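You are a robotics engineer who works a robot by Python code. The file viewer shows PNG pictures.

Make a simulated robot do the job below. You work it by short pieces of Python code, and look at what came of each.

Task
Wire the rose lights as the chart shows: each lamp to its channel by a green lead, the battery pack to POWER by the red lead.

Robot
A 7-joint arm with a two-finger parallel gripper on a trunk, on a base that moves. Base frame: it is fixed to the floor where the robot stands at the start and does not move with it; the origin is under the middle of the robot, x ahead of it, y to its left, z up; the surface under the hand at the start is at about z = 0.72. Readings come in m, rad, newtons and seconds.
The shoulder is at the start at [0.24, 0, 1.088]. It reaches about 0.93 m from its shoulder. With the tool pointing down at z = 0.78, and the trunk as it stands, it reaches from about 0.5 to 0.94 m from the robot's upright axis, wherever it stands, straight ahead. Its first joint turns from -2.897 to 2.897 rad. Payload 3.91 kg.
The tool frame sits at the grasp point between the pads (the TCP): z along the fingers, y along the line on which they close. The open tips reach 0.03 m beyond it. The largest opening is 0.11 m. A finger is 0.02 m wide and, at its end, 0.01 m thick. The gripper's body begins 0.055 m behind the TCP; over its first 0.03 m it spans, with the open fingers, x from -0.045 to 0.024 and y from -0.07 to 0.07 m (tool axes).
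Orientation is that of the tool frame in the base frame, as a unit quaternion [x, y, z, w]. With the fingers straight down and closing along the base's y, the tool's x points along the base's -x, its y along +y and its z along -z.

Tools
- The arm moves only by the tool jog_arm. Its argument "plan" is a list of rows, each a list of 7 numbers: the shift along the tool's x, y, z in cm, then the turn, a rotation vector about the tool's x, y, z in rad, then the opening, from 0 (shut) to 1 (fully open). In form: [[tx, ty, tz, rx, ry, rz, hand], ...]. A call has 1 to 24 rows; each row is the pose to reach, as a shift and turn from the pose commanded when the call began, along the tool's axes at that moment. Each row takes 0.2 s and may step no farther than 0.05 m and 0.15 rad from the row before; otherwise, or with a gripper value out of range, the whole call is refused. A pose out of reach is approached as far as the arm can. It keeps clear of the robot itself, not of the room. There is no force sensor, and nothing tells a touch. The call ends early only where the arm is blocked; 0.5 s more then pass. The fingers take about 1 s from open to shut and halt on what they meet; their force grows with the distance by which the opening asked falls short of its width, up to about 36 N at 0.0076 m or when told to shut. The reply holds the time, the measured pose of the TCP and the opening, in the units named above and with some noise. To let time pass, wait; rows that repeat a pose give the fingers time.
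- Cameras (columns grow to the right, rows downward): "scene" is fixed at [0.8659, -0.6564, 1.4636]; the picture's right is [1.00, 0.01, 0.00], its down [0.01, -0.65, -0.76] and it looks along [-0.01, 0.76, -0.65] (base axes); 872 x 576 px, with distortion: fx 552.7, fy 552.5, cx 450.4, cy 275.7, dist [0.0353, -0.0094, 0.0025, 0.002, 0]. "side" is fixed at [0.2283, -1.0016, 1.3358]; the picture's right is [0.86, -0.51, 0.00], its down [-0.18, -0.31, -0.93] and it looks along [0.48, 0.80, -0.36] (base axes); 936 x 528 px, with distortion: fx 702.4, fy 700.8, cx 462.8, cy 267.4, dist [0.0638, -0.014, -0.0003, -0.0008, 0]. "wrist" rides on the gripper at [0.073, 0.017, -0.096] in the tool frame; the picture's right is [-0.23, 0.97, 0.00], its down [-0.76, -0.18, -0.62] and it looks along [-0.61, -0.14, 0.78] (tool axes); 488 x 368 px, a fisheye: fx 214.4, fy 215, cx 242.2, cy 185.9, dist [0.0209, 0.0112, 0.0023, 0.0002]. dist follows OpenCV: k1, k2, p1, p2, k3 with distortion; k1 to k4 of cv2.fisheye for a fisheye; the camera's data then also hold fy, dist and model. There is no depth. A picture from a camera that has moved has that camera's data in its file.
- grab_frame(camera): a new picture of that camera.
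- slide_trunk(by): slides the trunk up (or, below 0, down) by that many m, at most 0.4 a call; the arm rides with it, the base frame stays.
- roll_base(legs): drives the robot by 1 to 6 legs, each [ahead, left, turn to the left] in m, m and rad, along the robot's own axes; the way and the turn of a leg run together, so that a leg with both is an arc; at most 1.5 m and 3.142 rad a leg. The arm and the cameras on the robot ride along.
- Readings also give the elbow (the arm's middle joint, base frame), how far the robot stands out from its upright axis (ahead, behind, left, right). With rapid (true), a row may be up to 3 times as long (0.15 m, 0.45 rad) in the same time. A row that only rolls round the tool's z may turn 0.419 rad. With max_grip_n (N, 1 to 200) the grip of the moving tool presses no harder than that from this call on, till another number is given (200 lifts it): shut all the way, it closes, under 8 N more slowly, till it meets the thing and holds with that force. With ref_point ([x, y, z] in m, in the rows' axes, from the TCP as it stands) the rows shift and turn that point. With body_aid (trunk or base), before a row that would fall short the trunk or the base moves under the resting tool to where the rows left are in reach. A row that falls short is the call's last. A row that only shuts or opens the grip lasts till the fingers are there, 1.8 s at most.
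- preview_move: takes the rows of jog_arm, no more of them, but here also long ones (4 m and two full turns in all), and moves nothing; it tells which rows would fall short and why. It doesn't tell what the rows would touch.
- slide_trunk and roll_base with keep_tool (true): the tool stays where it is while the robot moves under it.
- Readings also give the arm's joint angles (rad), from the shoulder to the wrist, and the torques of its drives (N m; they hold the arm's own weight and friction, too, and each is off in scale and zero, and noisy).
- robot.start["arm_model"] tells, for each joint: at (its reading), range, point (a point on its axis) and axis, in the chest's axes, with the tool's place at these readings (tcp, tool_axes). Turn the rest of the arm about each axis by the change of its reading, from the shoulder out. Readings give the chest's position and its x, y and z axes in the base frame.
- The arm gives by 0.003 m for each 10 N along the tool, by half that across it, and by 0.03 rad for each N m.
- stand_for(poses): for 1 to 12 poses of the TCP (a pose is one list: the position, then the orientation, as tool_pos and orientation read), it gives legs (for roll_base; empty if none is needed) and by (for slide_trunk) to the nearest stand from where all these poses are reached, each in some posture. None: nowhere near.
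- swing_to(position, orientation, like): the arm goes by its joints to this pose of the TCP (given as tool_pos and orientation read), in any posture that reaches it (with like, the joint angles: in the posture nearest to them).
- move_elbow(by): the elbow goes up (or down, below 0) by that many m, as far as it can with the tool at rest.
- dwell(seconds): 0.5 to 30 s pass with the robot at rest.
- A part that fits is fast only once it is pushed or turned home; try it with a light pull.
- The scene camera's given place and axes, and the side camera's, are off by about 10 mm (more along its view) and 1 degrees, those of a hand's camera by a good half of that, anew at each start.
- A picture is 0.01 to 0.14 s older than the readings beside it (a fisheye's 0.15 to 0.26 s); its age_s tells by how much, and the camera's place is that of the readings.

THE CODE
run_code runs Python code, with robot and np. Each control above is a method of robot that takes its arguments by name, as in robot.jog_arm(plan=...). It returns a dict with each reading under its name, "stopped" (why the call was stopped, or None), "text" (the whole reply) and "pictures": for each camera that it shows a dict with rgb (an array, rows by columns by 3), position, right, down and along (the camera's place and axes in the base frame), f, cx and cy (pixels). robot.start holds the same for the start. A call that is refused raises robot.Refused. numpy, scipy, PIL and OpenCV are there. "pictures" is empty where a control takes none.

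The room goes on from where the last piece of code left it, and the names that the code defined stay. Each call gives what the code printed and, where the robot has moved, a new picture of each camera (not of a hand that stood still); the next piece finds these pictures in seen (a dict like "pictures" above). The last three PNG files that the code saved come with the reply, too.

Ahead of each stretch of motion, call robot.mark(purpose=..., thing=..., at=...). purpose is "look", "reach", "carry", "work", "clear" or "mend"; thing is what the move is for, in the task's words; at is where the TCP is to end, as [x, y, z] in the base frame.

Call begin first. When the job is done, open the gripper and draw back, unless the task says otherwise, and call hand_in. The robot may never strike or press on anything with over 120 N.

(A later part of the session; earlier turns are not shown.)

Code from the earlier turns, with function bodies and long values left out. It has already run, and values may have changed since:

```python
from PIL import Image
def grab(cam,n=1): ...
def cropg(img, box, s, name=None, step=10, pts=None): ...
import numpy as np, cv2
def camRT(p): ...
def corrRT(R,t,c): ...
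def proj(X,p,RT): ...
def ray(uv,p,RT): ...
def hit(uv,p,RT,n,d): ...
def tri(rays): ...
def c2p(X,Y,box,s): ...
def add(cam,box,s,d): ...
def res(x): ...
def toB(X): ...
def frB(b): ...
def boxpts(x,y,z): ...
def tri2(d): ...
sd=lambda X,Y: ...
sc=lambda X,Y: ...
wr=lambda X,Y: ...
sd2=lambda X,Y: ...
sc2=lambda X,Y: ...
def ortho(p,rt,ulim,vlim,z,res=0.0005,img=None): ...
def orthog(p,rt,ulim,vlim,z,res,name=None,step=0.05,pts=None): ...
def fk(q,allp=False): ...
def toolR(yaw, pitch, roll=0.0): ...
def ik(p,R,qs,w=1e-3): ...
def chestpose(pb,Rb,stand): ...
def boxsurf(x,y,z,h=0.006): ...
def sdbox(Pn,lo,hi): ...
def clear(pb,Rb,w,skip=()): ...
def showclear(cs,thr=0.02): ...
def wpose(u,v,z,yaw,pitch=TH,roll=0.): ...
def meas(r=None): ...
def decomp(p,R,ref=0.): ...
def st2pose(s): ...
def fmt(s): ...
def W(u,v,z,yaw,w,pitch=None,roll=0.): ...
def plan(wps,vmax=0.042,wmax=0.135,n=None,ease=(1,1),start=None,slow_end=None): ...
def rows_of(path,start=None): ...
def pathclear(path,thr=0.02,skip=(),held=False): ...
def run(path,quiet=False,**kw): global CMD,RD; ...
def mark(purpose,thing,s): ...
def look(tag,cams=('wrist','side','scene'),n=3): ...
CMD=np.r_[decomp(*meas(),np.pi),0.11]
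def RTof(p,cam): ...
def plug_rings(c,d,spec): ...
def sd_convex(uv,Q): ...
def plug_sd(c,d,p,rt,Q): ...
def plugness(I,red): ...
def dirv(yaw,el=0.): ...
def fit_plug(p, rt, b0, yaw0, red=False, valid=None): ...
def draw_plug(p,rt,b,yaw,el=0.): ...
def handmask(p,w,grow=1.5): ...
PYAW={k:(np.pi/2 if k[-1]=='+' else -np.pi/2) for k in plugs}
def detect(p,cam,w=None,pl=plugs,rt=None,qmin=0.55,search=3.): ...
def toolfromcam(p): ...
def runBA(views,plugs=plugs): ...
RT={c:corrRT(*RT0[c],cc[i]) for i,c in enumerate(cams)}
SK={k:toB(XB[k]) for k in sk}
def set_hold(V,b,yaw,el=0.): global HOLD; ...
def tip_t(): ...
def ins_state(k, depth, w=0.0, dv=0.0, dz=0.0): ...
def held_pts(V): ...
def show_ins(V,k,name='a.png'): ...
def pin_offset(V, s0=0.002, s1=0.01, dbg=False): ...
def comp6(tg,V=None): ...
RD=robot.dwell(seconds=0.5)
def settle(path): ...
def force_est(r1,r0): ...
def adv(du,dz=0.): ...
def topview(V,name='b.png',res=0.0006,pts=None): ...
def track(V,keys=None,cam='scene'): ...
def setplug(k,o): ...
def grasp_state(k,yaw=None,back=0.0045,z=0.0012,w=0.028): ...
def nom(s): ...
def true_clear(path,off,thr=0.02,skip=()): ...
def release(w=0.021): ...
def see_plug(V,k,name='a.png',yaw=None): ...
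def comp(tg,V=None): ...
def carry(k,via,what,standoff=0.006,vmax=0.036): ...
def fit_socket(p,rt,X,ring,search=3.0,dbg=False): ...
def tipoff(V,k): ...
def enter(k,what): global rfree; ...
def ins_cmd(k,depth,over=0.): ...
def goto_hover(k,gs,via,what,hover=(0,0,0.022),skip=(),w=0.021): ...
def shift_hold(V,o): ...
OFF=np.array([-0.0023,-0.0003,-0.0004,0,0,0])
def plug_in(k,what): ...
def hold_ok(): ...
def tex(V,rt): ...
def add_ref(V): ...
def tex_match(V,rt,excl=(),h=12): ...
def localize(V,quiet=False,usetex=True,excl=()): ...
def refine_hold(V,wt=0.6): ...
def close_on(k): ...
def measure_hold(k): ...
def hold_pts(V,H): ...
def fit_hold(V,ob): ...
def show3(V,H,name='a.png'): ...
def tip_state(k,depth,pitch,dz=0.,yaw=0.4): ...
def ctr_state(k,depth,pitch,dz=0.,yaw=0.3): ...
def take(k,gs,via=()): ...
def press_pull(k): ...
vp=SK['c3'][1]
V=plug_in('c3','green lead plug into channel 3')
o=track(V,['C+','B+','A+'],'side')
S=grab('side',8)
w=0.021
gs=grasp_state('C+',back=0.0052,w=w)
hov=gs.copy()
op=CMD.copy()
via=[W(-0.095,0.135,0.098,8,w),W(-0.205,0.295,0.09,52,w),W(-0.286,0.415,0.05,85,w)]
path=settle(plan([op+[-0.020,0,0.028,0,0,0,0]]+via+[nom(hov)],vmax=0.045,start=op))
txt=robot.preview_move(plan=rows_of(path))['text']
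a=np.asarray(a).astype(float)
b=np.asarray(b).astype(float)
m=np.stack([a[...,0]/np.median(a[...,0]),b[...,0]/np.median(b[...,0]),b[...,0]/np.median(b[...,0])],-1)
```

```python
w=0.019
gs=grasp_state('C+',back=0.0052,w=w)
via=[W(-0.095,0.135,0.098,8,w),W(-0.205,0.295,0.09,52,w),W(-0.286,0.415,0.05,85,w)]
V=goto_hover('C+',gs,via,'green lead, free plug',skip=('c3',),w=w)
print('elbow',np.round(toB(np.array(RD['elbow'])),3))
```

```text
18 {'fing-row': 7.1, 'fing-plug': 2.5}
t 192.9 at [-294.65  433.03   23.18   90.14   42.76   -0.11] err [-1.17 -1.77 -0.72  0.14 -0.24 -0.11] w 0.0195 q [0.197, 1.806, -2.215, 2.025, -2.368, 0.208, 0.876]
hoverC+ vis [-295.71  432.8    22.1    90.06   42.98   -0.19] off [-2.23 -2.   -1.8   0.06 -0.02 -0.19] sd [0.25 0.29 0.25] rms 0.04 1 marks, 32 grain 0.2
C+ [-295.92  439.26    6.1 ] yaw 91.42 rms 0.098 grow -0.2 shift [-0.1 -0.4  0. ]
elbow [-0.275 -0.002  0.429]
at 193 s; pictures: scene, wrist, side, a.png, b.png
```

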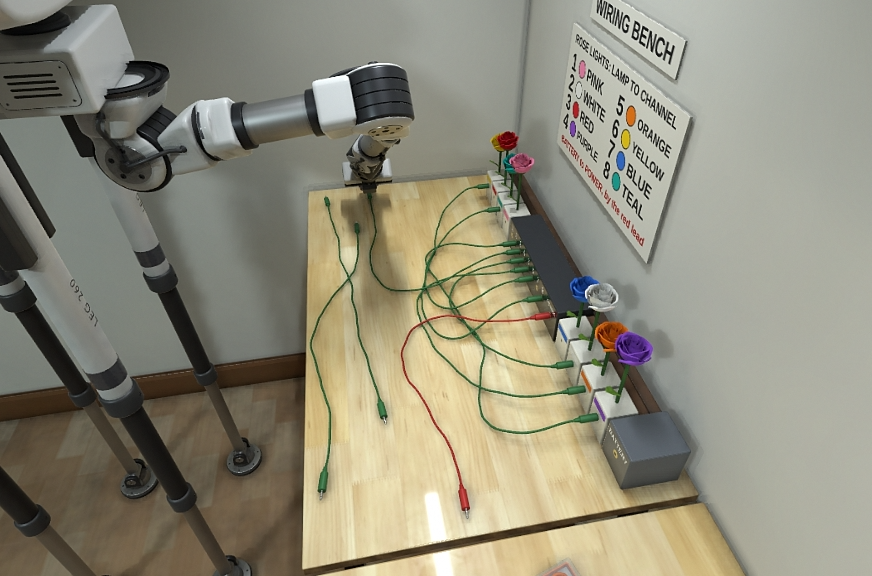

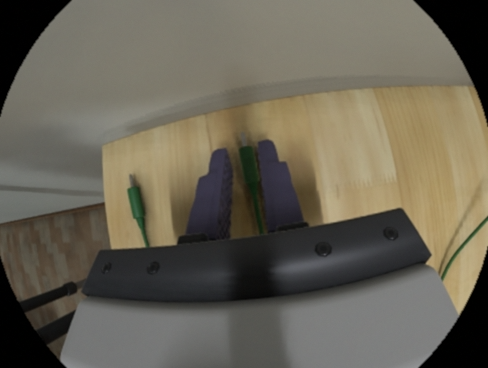

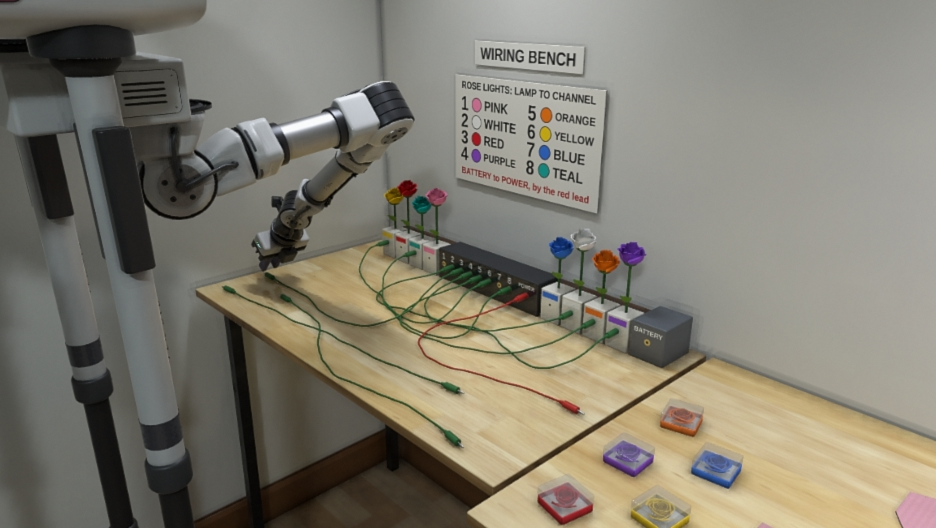

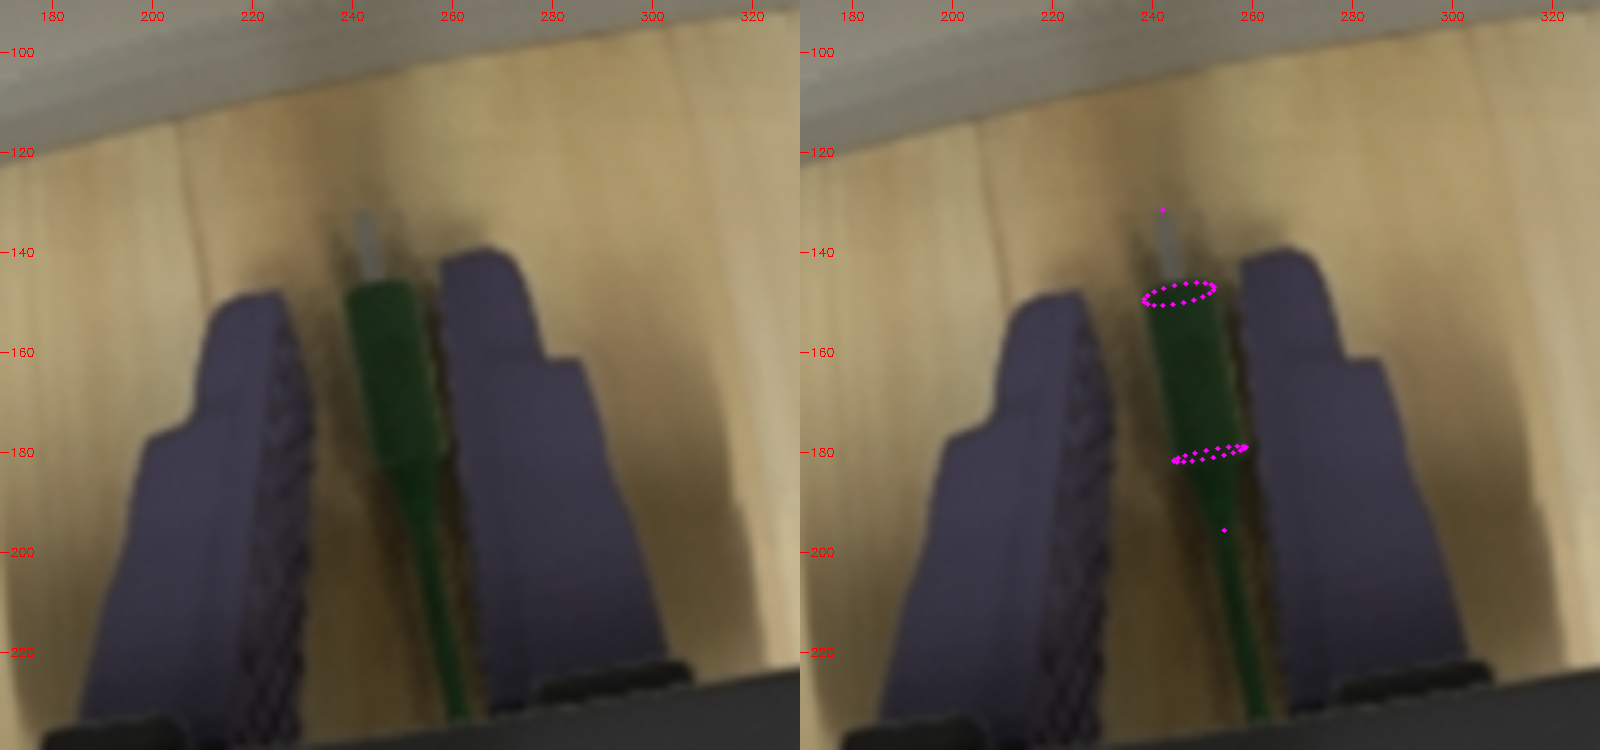

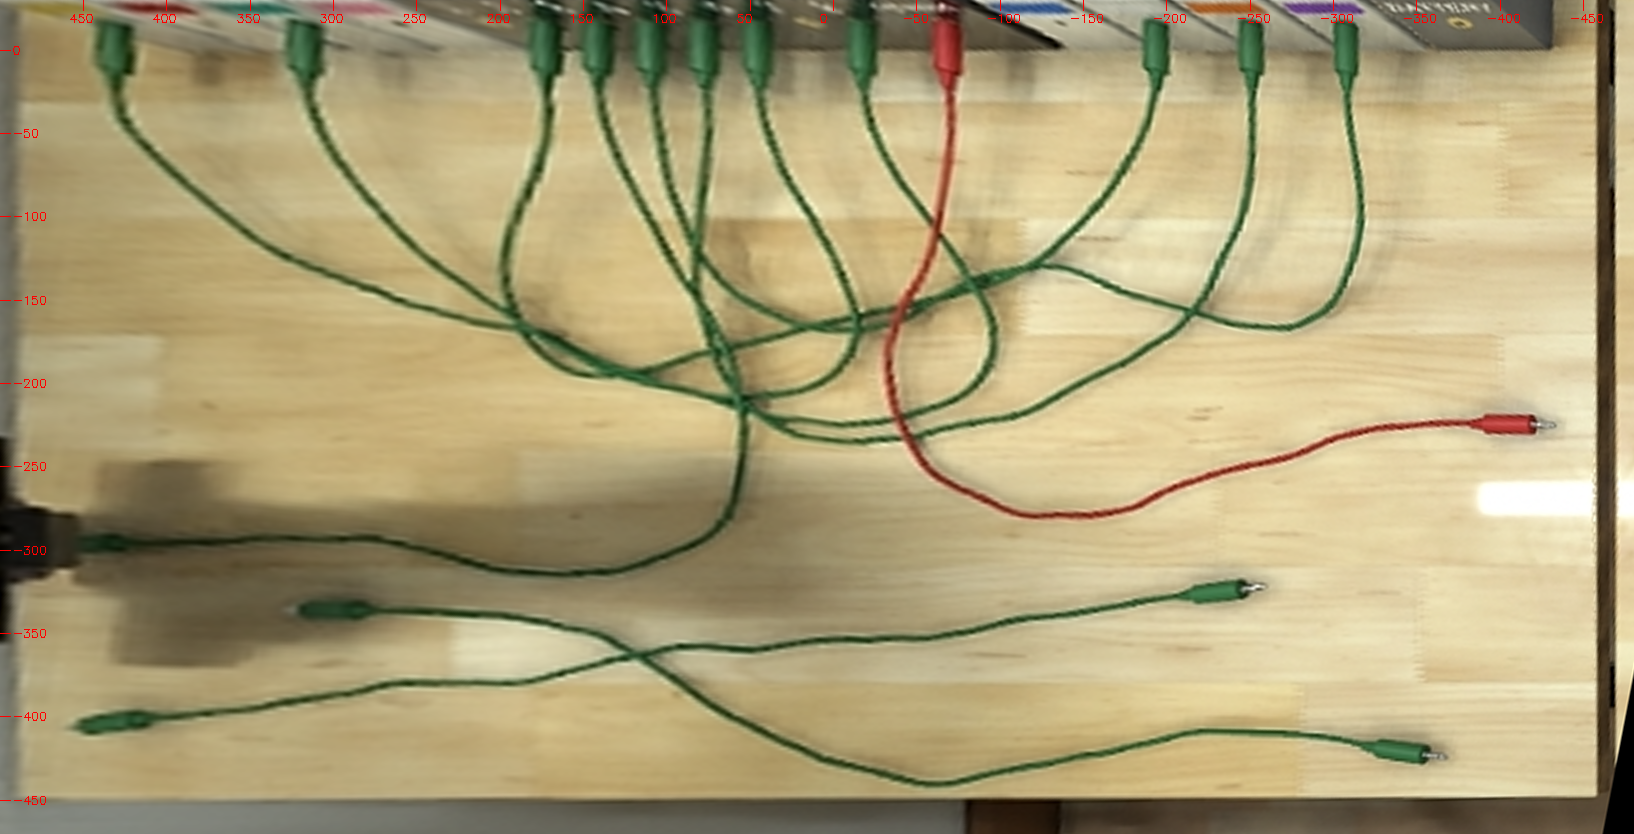

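```python
add_ref(V); gs=grasp_state('C+',back=0.0052,z=0.0004,w=0.019); V=take('C+',gs); hold_ok()
```

```text
t 194.7 at [-293.39  434.75    3.73   91.53   42.96   -0.15] err [ 0.17 -1.31  1.23  0.11 -0.04 -0.15] w 0.0107 q [0.19, 1.751, -2.229, 1.983, -2.334, 0.197, 0.78]
heldC+ vis [-295.43  435.69    1.71   91.49   43.03   -0.23] off [-1.87 -0.37 -0.79  0.08  0.03 -0.23] sd [0.22 0.29 0.2 ] rms 0.05 1 marks, 34 grain 0.27
C+ [-295.25  439.14    6.1 ] yaw 91.05 rms 0.035 grow 0.52 shift [ 0.3 -0.6  0. ]
hold: centre from wedge [ 3.45 -0.28  4.39] yaw -0.44 el -0.03
pin offset 0.66 0.1 pin mid lateral -0.03 yaw -0.41
at 195 s; pictures: scene, wrist, side, c.png
```

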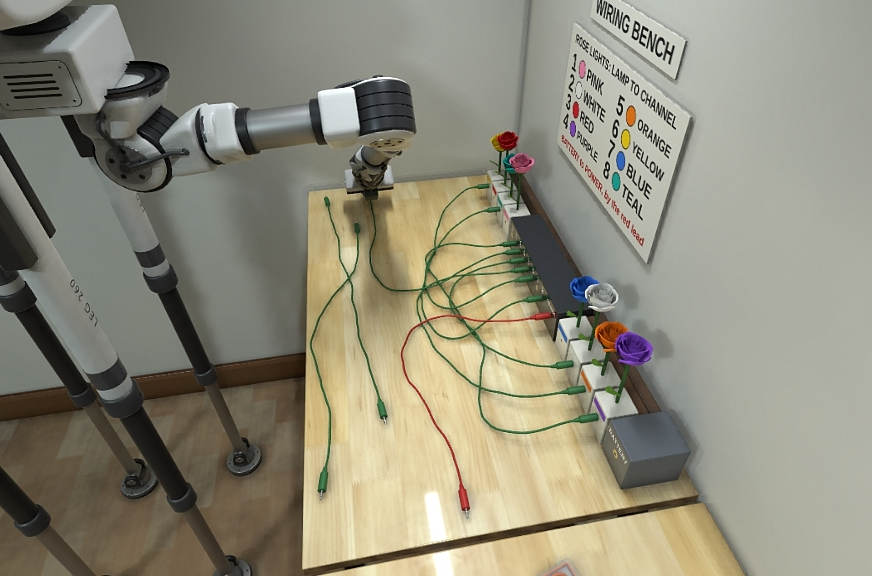

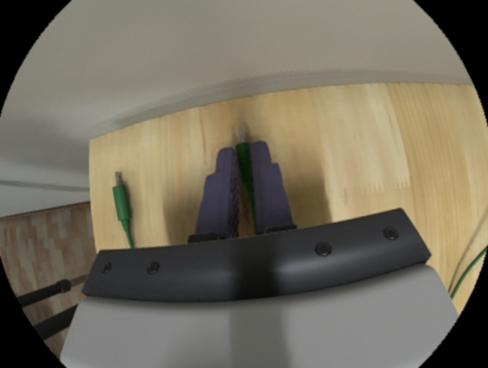

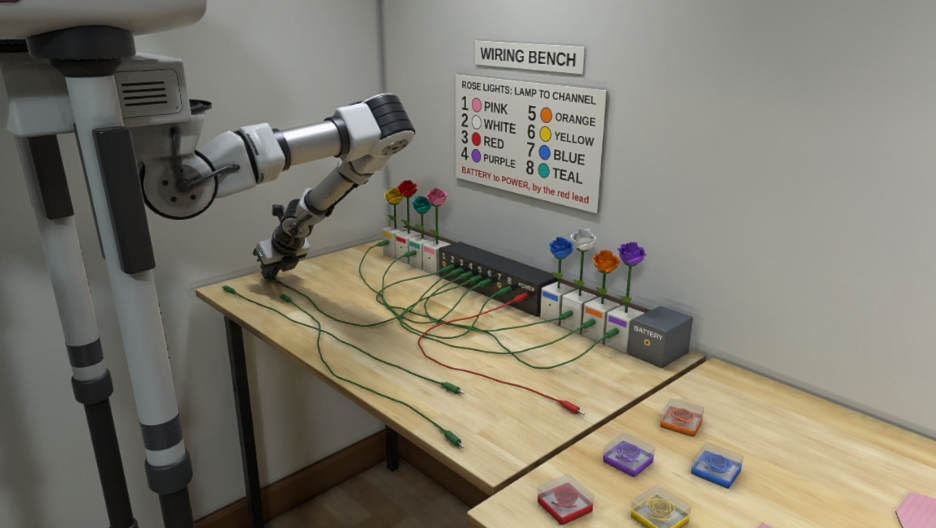

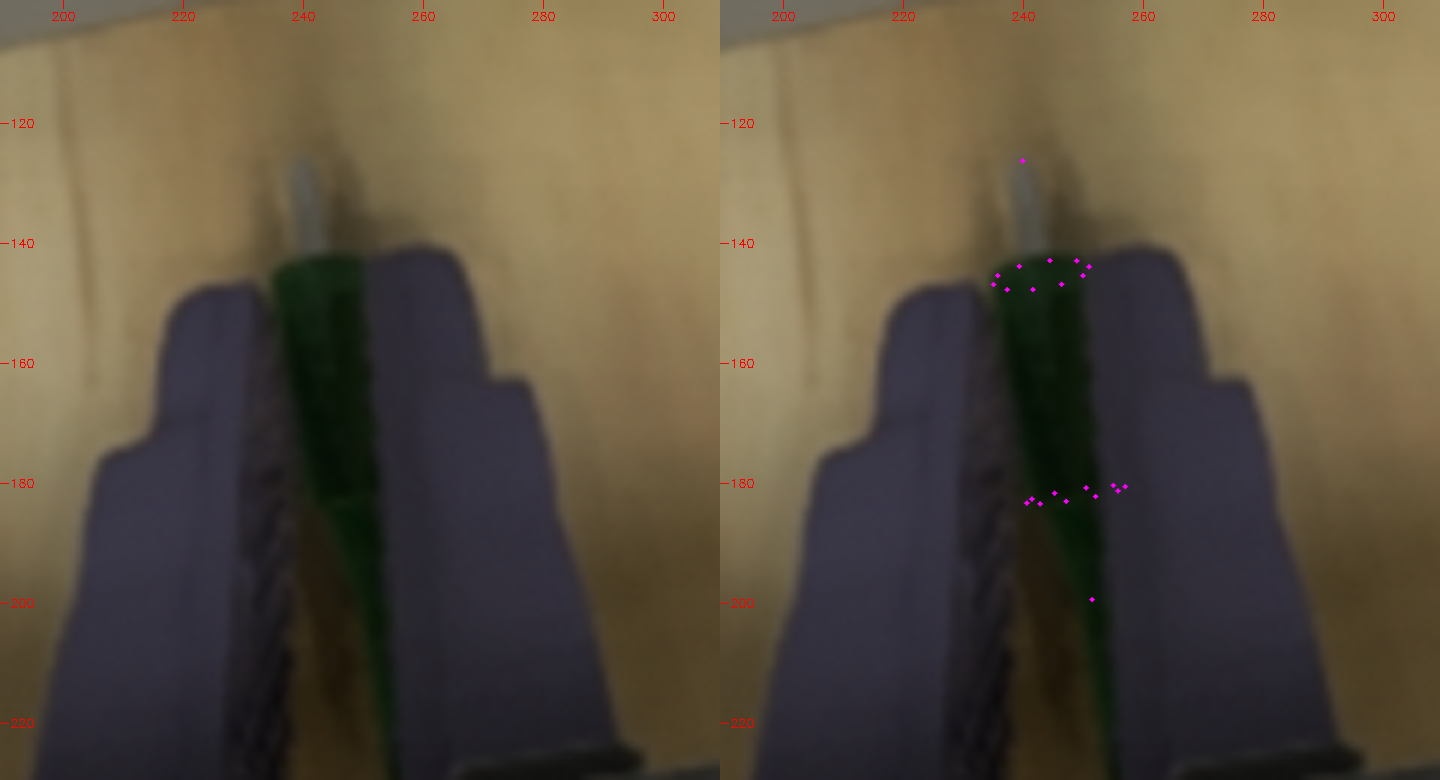

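```python
vp=SK['red'][1]
V=carry('red',[W(-0.286,0.430,0.028,82,0),W(-0.195,0.380,0.056,42,0),W(-0.102,vp+0.009,0.052,6,0),W(-0.054,vp,0.040,0,0)],'green lead plug to the red lamp',vmax=0.036)
print('elbow',np.round(toB(np.array(RD['elbow'])),3))
```

```text
17 {'fing-table': 2.1}
t 198.2 at [-36.39 315.49  36.51   0.42  43.31  -0.16] err [-1.3  -0.82  0.7   0.01  0.27 -0.16] w 0.0107 q [0.29, 1.4, -1.81, 1.658, -2.543, 1.304, 1.607]
prered vis [-39.49 315.81  35.11   0.29  43.23  -0.03] off [-4.39 -0.5  -0.7  -0.12  0.19 -0.03] sd [0.18 0.19 0.36] rms 0.11 3 marks, 13 grain 0.24
tip - socket (mm) [-8.11 -0.26 -0.2 ]
pin [0.0001 0.0384]
elbow [-0.279 -0.026  0.299]
at 198 s; pictures: scene, wrist, side, a.png, b.png
```

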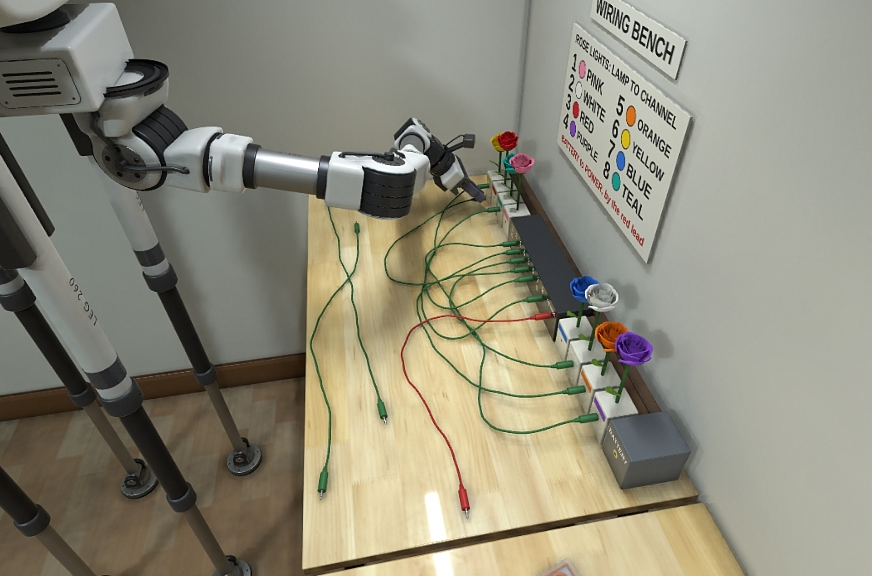

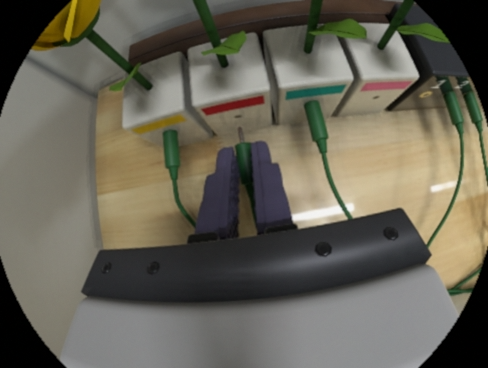

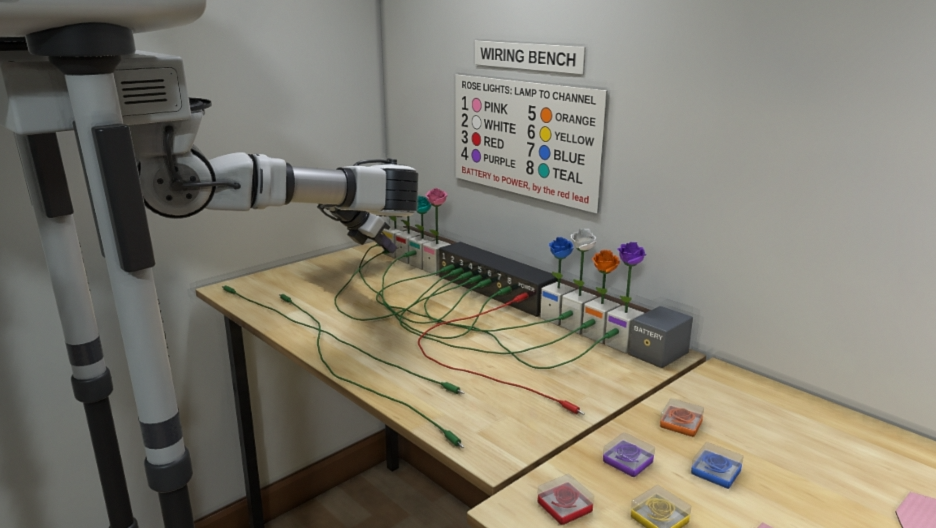

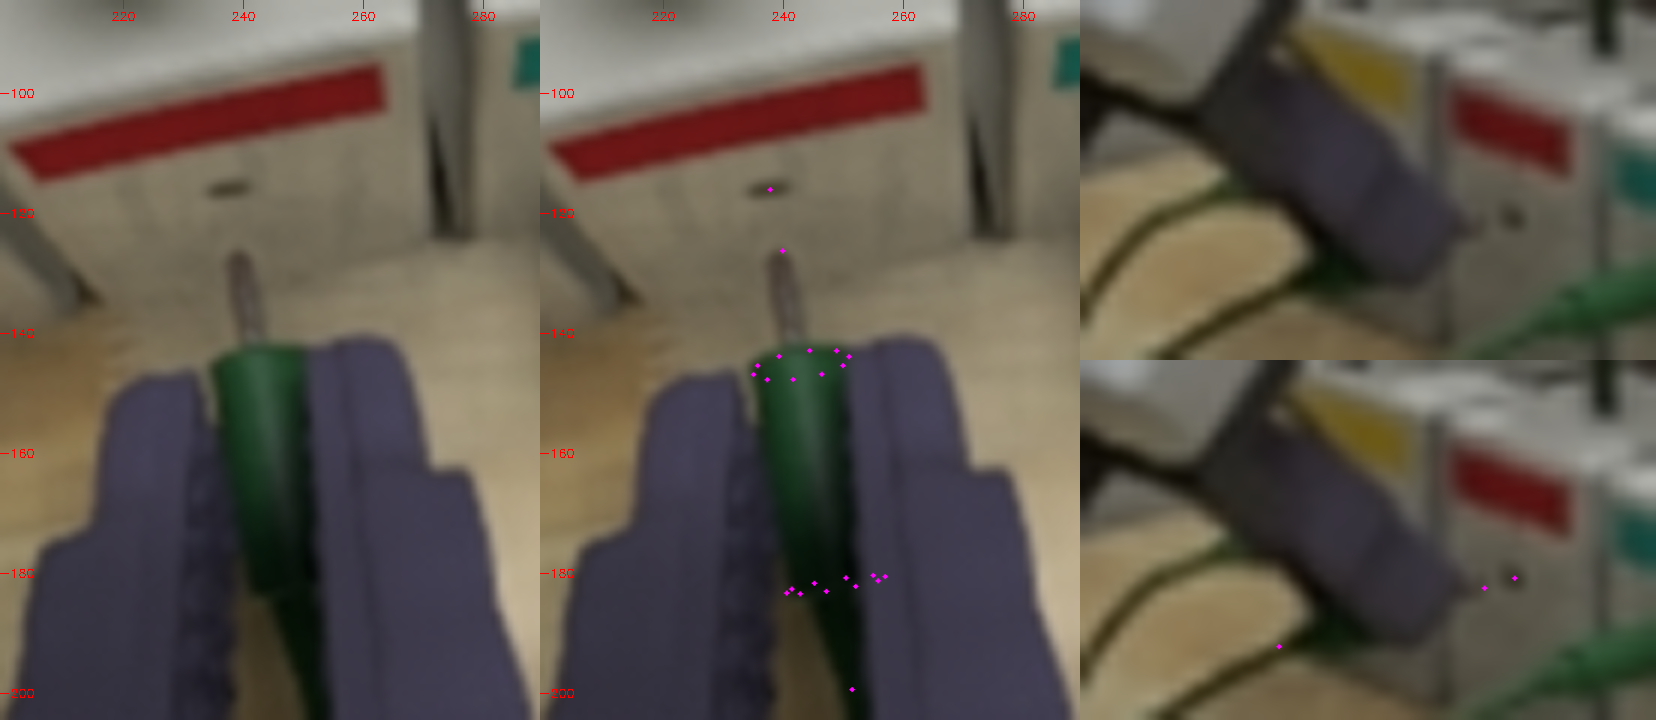

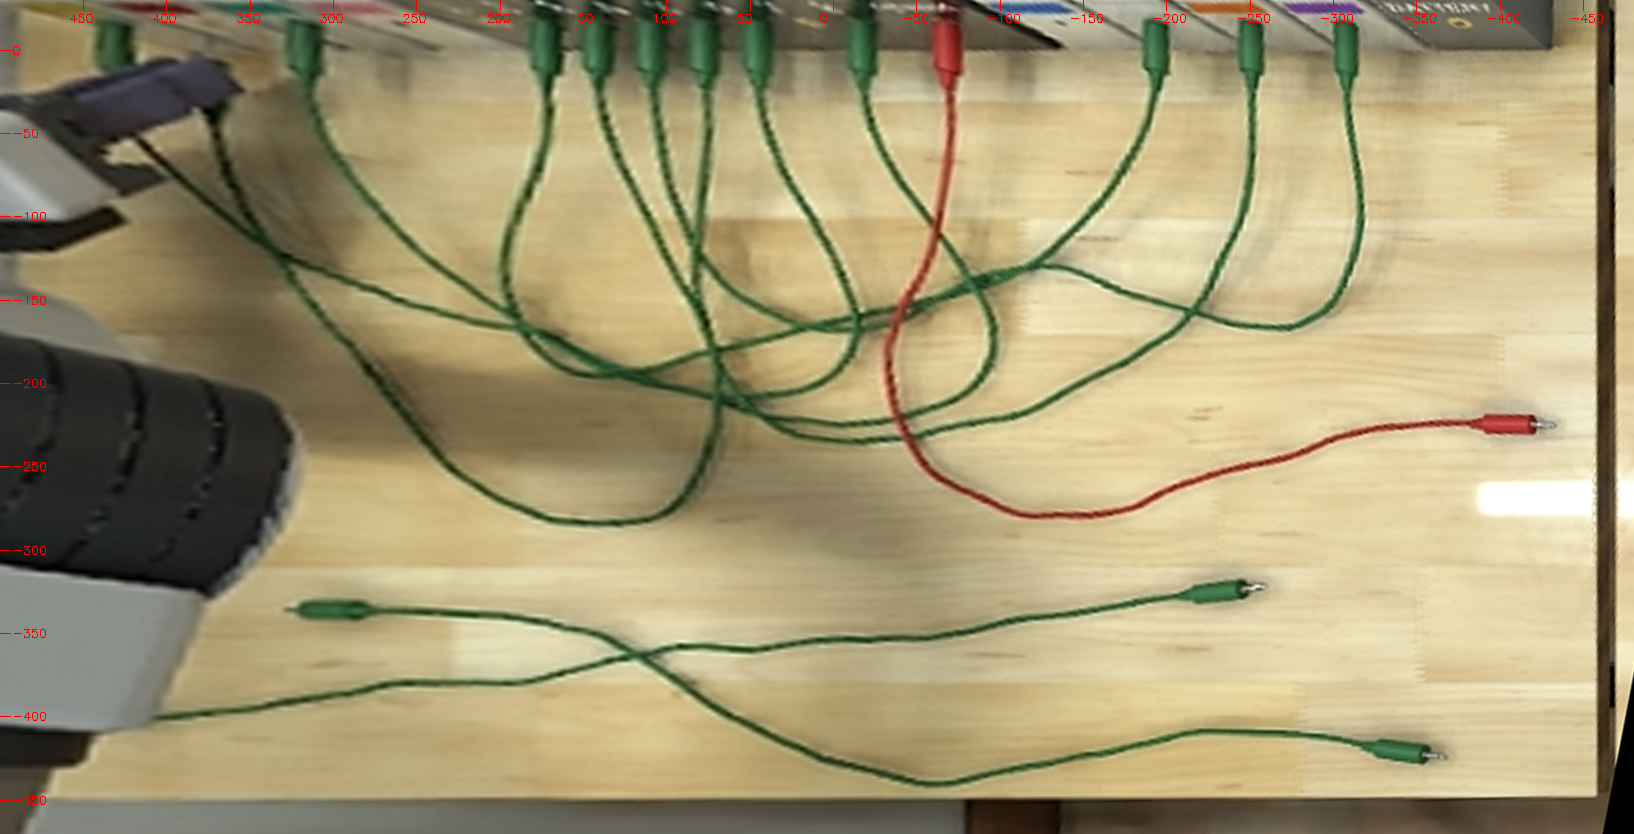

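```python
V=plug_in('red','green lead plug into the red lamp')
o=track(V,['A+','A-','B-'])
```

```text
t 199.9 at [-24.97 315.93  37.53   0.4   42.97   0.13] err [-3.46 -0.58  1.42 -0.14  0.13  0.1 ] w 0.0107 q [0.283, 1.4, -1.801, 1.618, -2.529, 1.276, 1.581]
inred vis [-27.22 316.15  36.66   0.25  43.01   0.12] off [-5.71 -0.36  0.55 -0.29  0.17  0.09] sd [0.29 0.37 0.64] rms 0.09 2 marks, 10 grain 0.19
tip - socket (mm) [4.18 0.04 1.24]
force [ 3.2  2.4 -1.4]
press force [11.7  5.1 -3.4]
home depth [14.04 -0.27 -0.39] off [-7.99 -0.76  0.67 -0.13 -0.25  0.07]
pull force [-5.1  2.1  0.4]
tip - socket (mm) [13.85 -0.07  0.02]
moved under pull -0.19 off [-0.45 -0.59 -1.77 -0.06  0.33  0.19]
at 202 s; pictures: scene, wrist, side, a.png, b.png
```

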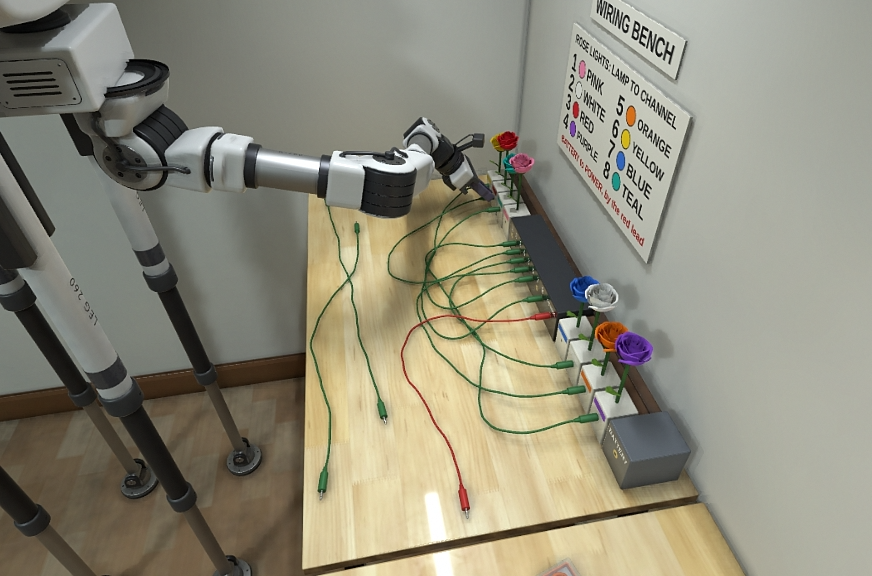

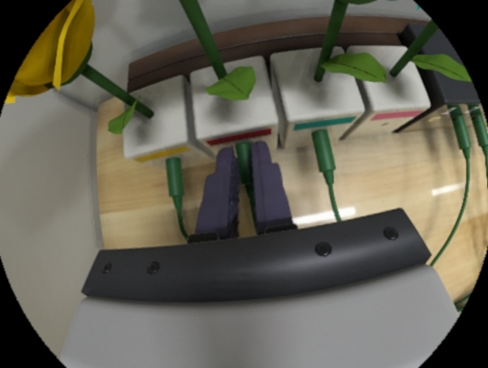

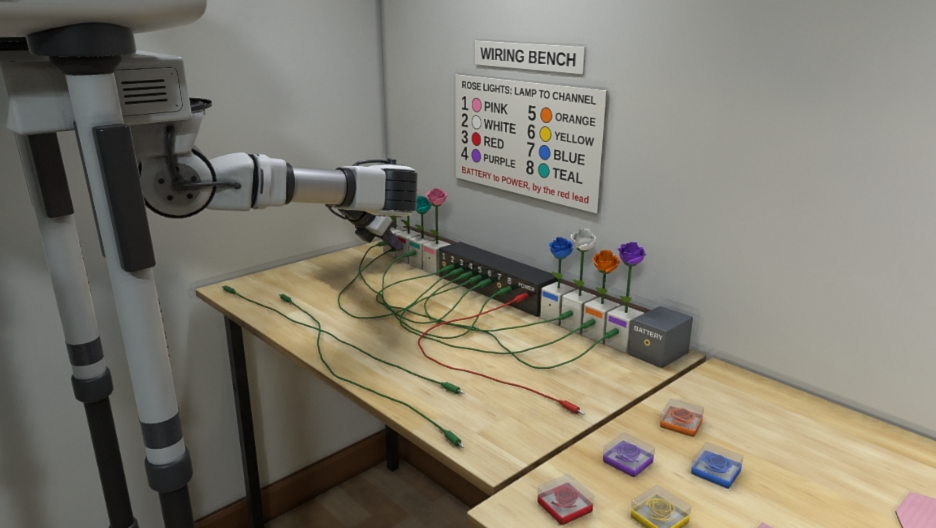

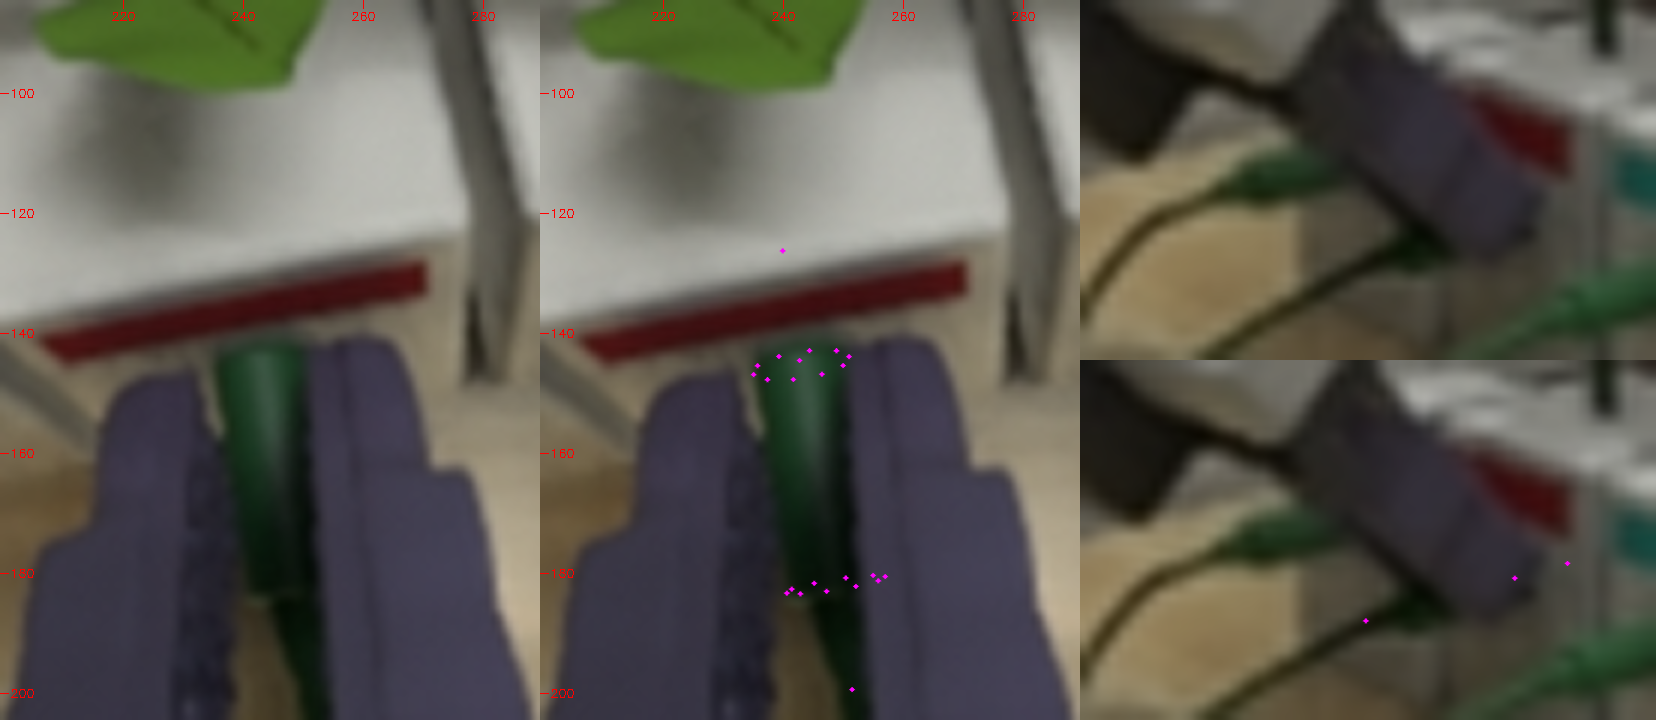

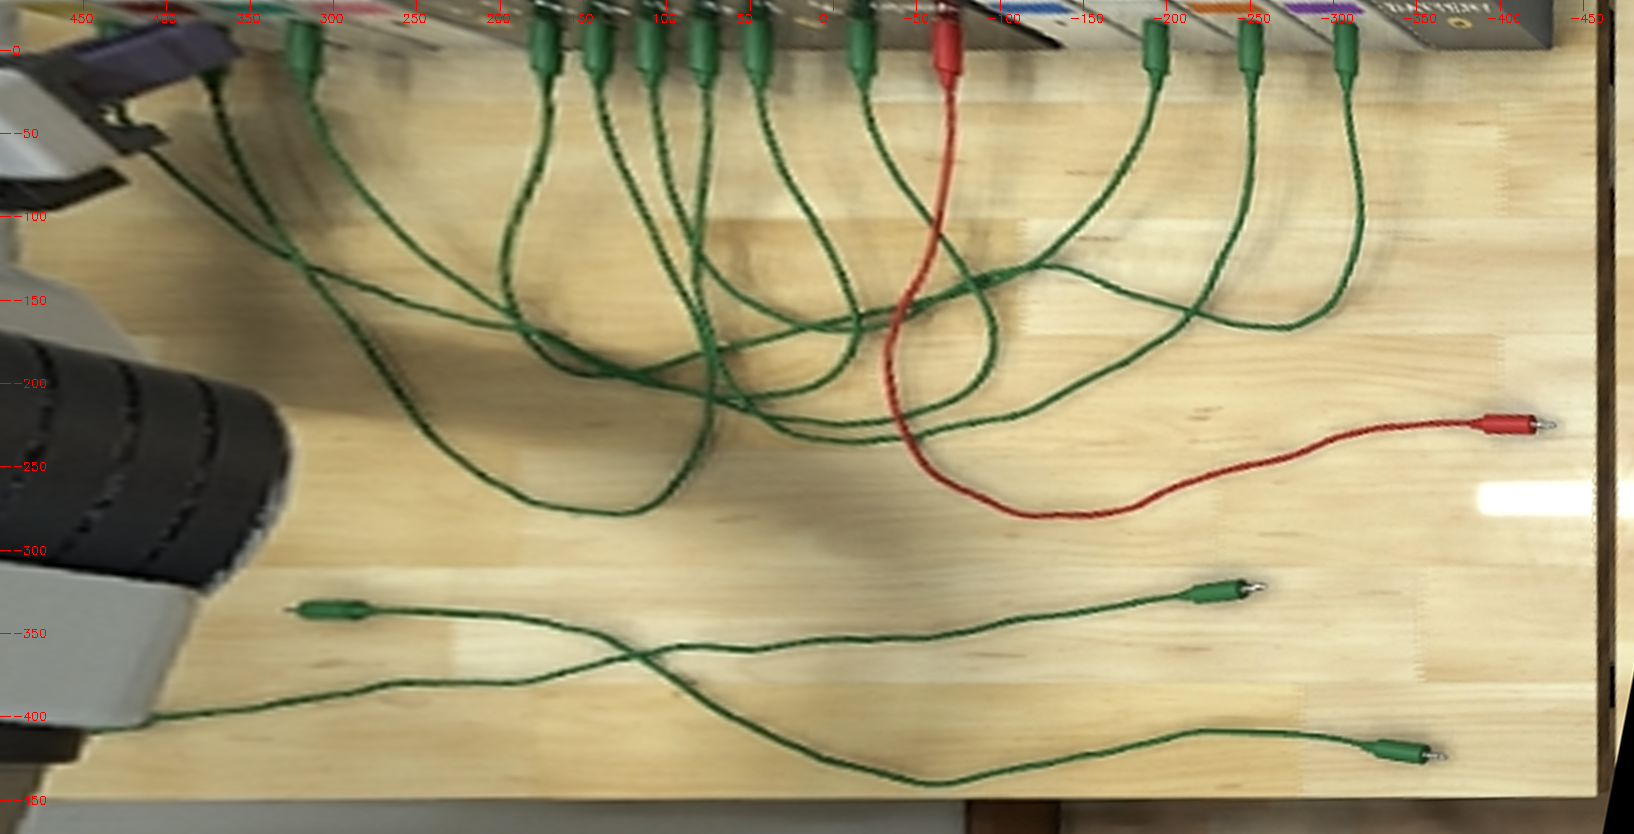

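```python
w=0.021
PYAW['A+']=np.radians(89)
gs=grasp_state('A+',back=0.0052,w=w); hov=gs.copy(); hov[2]+=0.022
op=CMD.copy(); op[6]=w
via=[W(-0.135,0.312,0.082,24,w),W(-0.305,0.293,0.055,79,w)]
path=settle(plan([op+[-0.020,0,0.028,0,0,0,0]]+via+[nom(hov)],vmax=0.045,start=op))
txt=robot.preview_move(plan=rows_of(path))['text']; print(len(path),txt)
assert 'every row' in txt
V=goto_hover('A+',gs,via,'next green lead, first plug',skip=('red',),w=w)
print('elbow',np.round(toB(np.array(RD['elbow'])),3))
```

```text
17 every row is in reach
17 {'fing-row': 4.5}
t 207.0 at [-334.96  291.14   22.96   88.98   43.08   -0.21] err [-1.38  0.65 -0.94 -0.02  0.08 -0.21] w 0.0206 q [0.661, 1.751, -2.229, 2.337, -2.419, 0.265, 0.607]
hoverA+ vis [-336.73  291.46   22.41   88.89   43.13   -0.28] off [-3.14  0.97 -1.5  -0.11  0.13 -0.28] sd [0.22 0.37 0.3 ] rms 0.05 1 marks, 102 grain 0.16
A+ [-335.72  295.83    6.1 ] yaw 89.25 rms 0.083 grow 0.15 shift [0.1 0.4 0. ]
elbow [-0.327 -0.158  0.414]
at 207 s; pictures: scene, wrist, side, a.png, b.png
```

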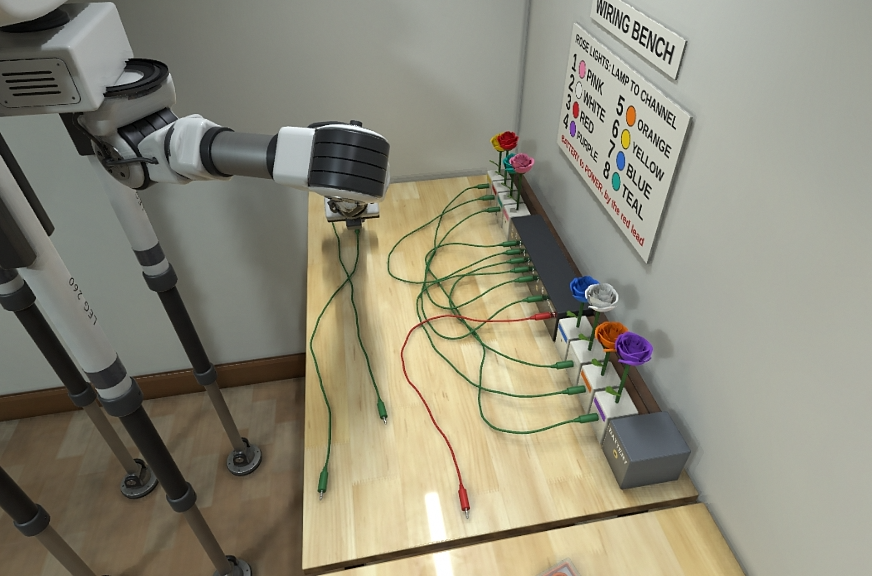

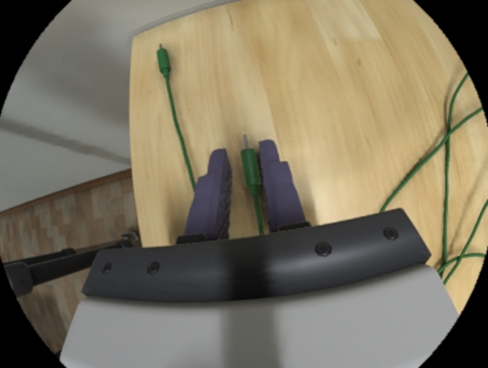

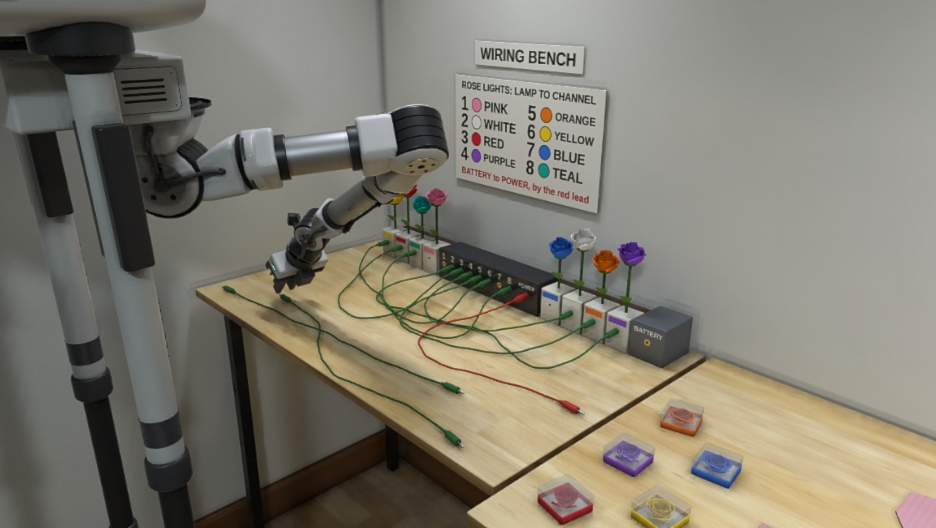

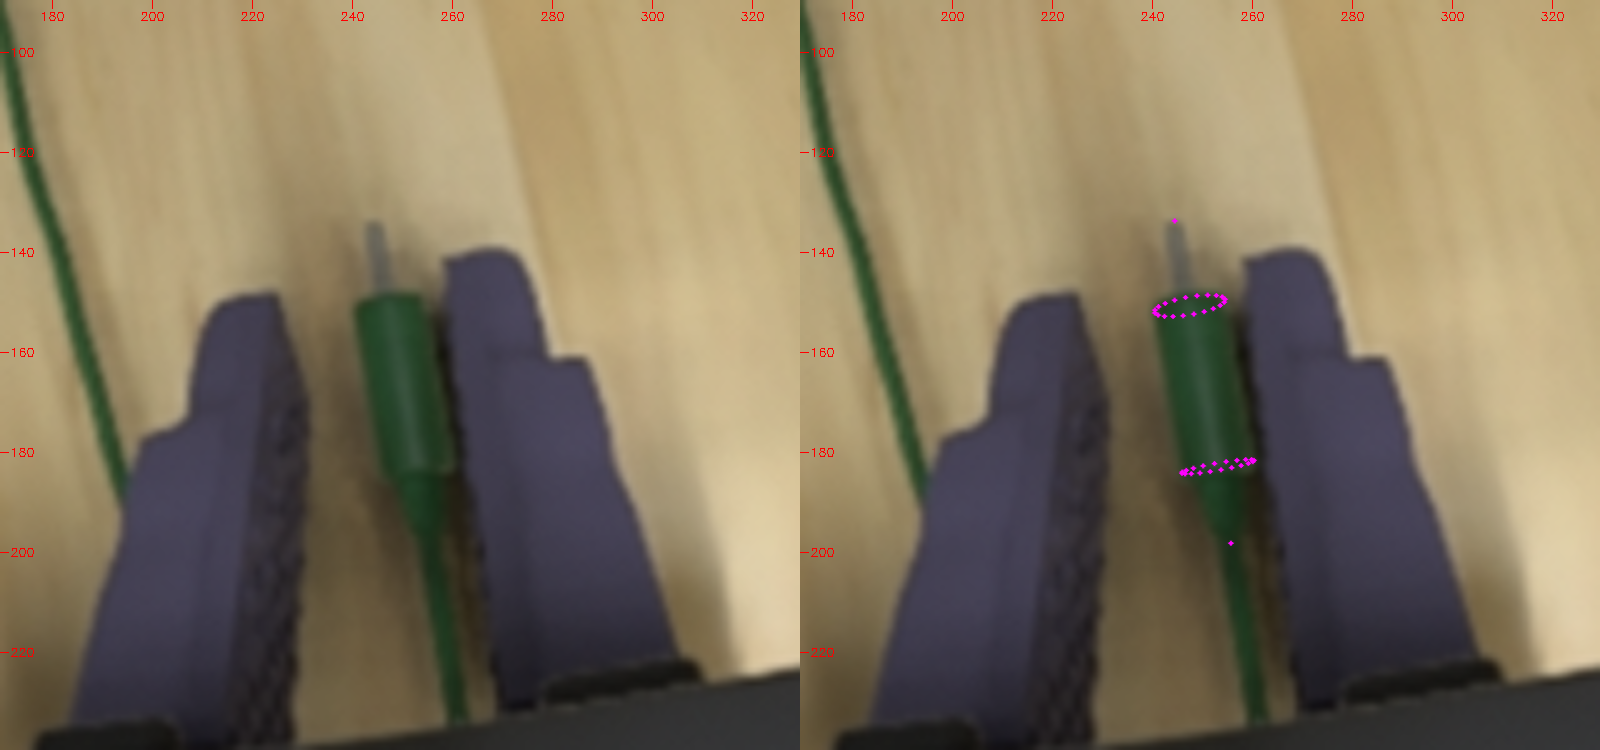

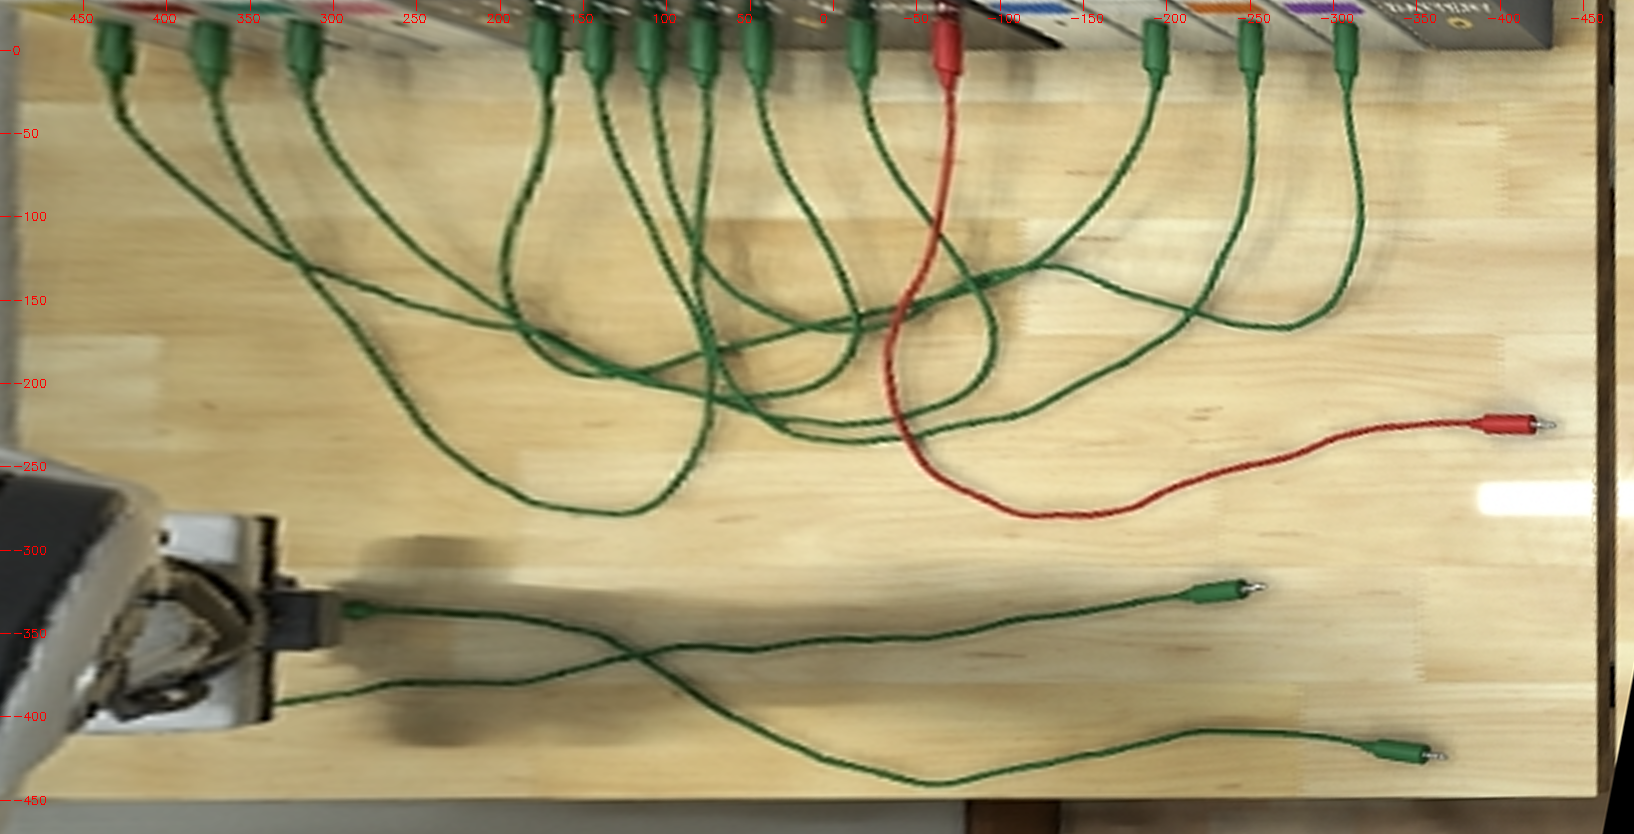

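```python
add_ref(V); gs=grasp_state('A+',back=0.0056,z=0.0002,w=0.021); gs[0]-=0.0005; V=take('A+',gs); hold_ok()
```

```text
t 209.0 at [-334.83  289.24    0.75   89.26   43.06   -0.15] err [-1.69 -0.01 -1.24  0.01  0.06 -0.15] w 0.0108 q [0.663, 1.698, -2.251, 2.304, -2.398, 0.271, 0.534]
heldA+ vis [-335.73  290.12   -0.2    89.29   42.97   -0.18] off [-2.58  0.87 -2.2   0.04 -0.03 -0.18] sd [0.18 0.34 0.24] rms 0.1 1 marks, 99 grain 0.12
A+ [-335.83  296.22    6.1 ] yaw 88.68 rms 0.057 grow -0.31 shift [-0.2  2.1  0. ]
hold: centre from wedge [6.09 0.16 6.31] yaw -0.61 el 0.03
pin offset 0.3 0.089 pin mid lateral 0.14 yaw -0.47
at 209 s; pictures: scene, wrist, side, c.png
```

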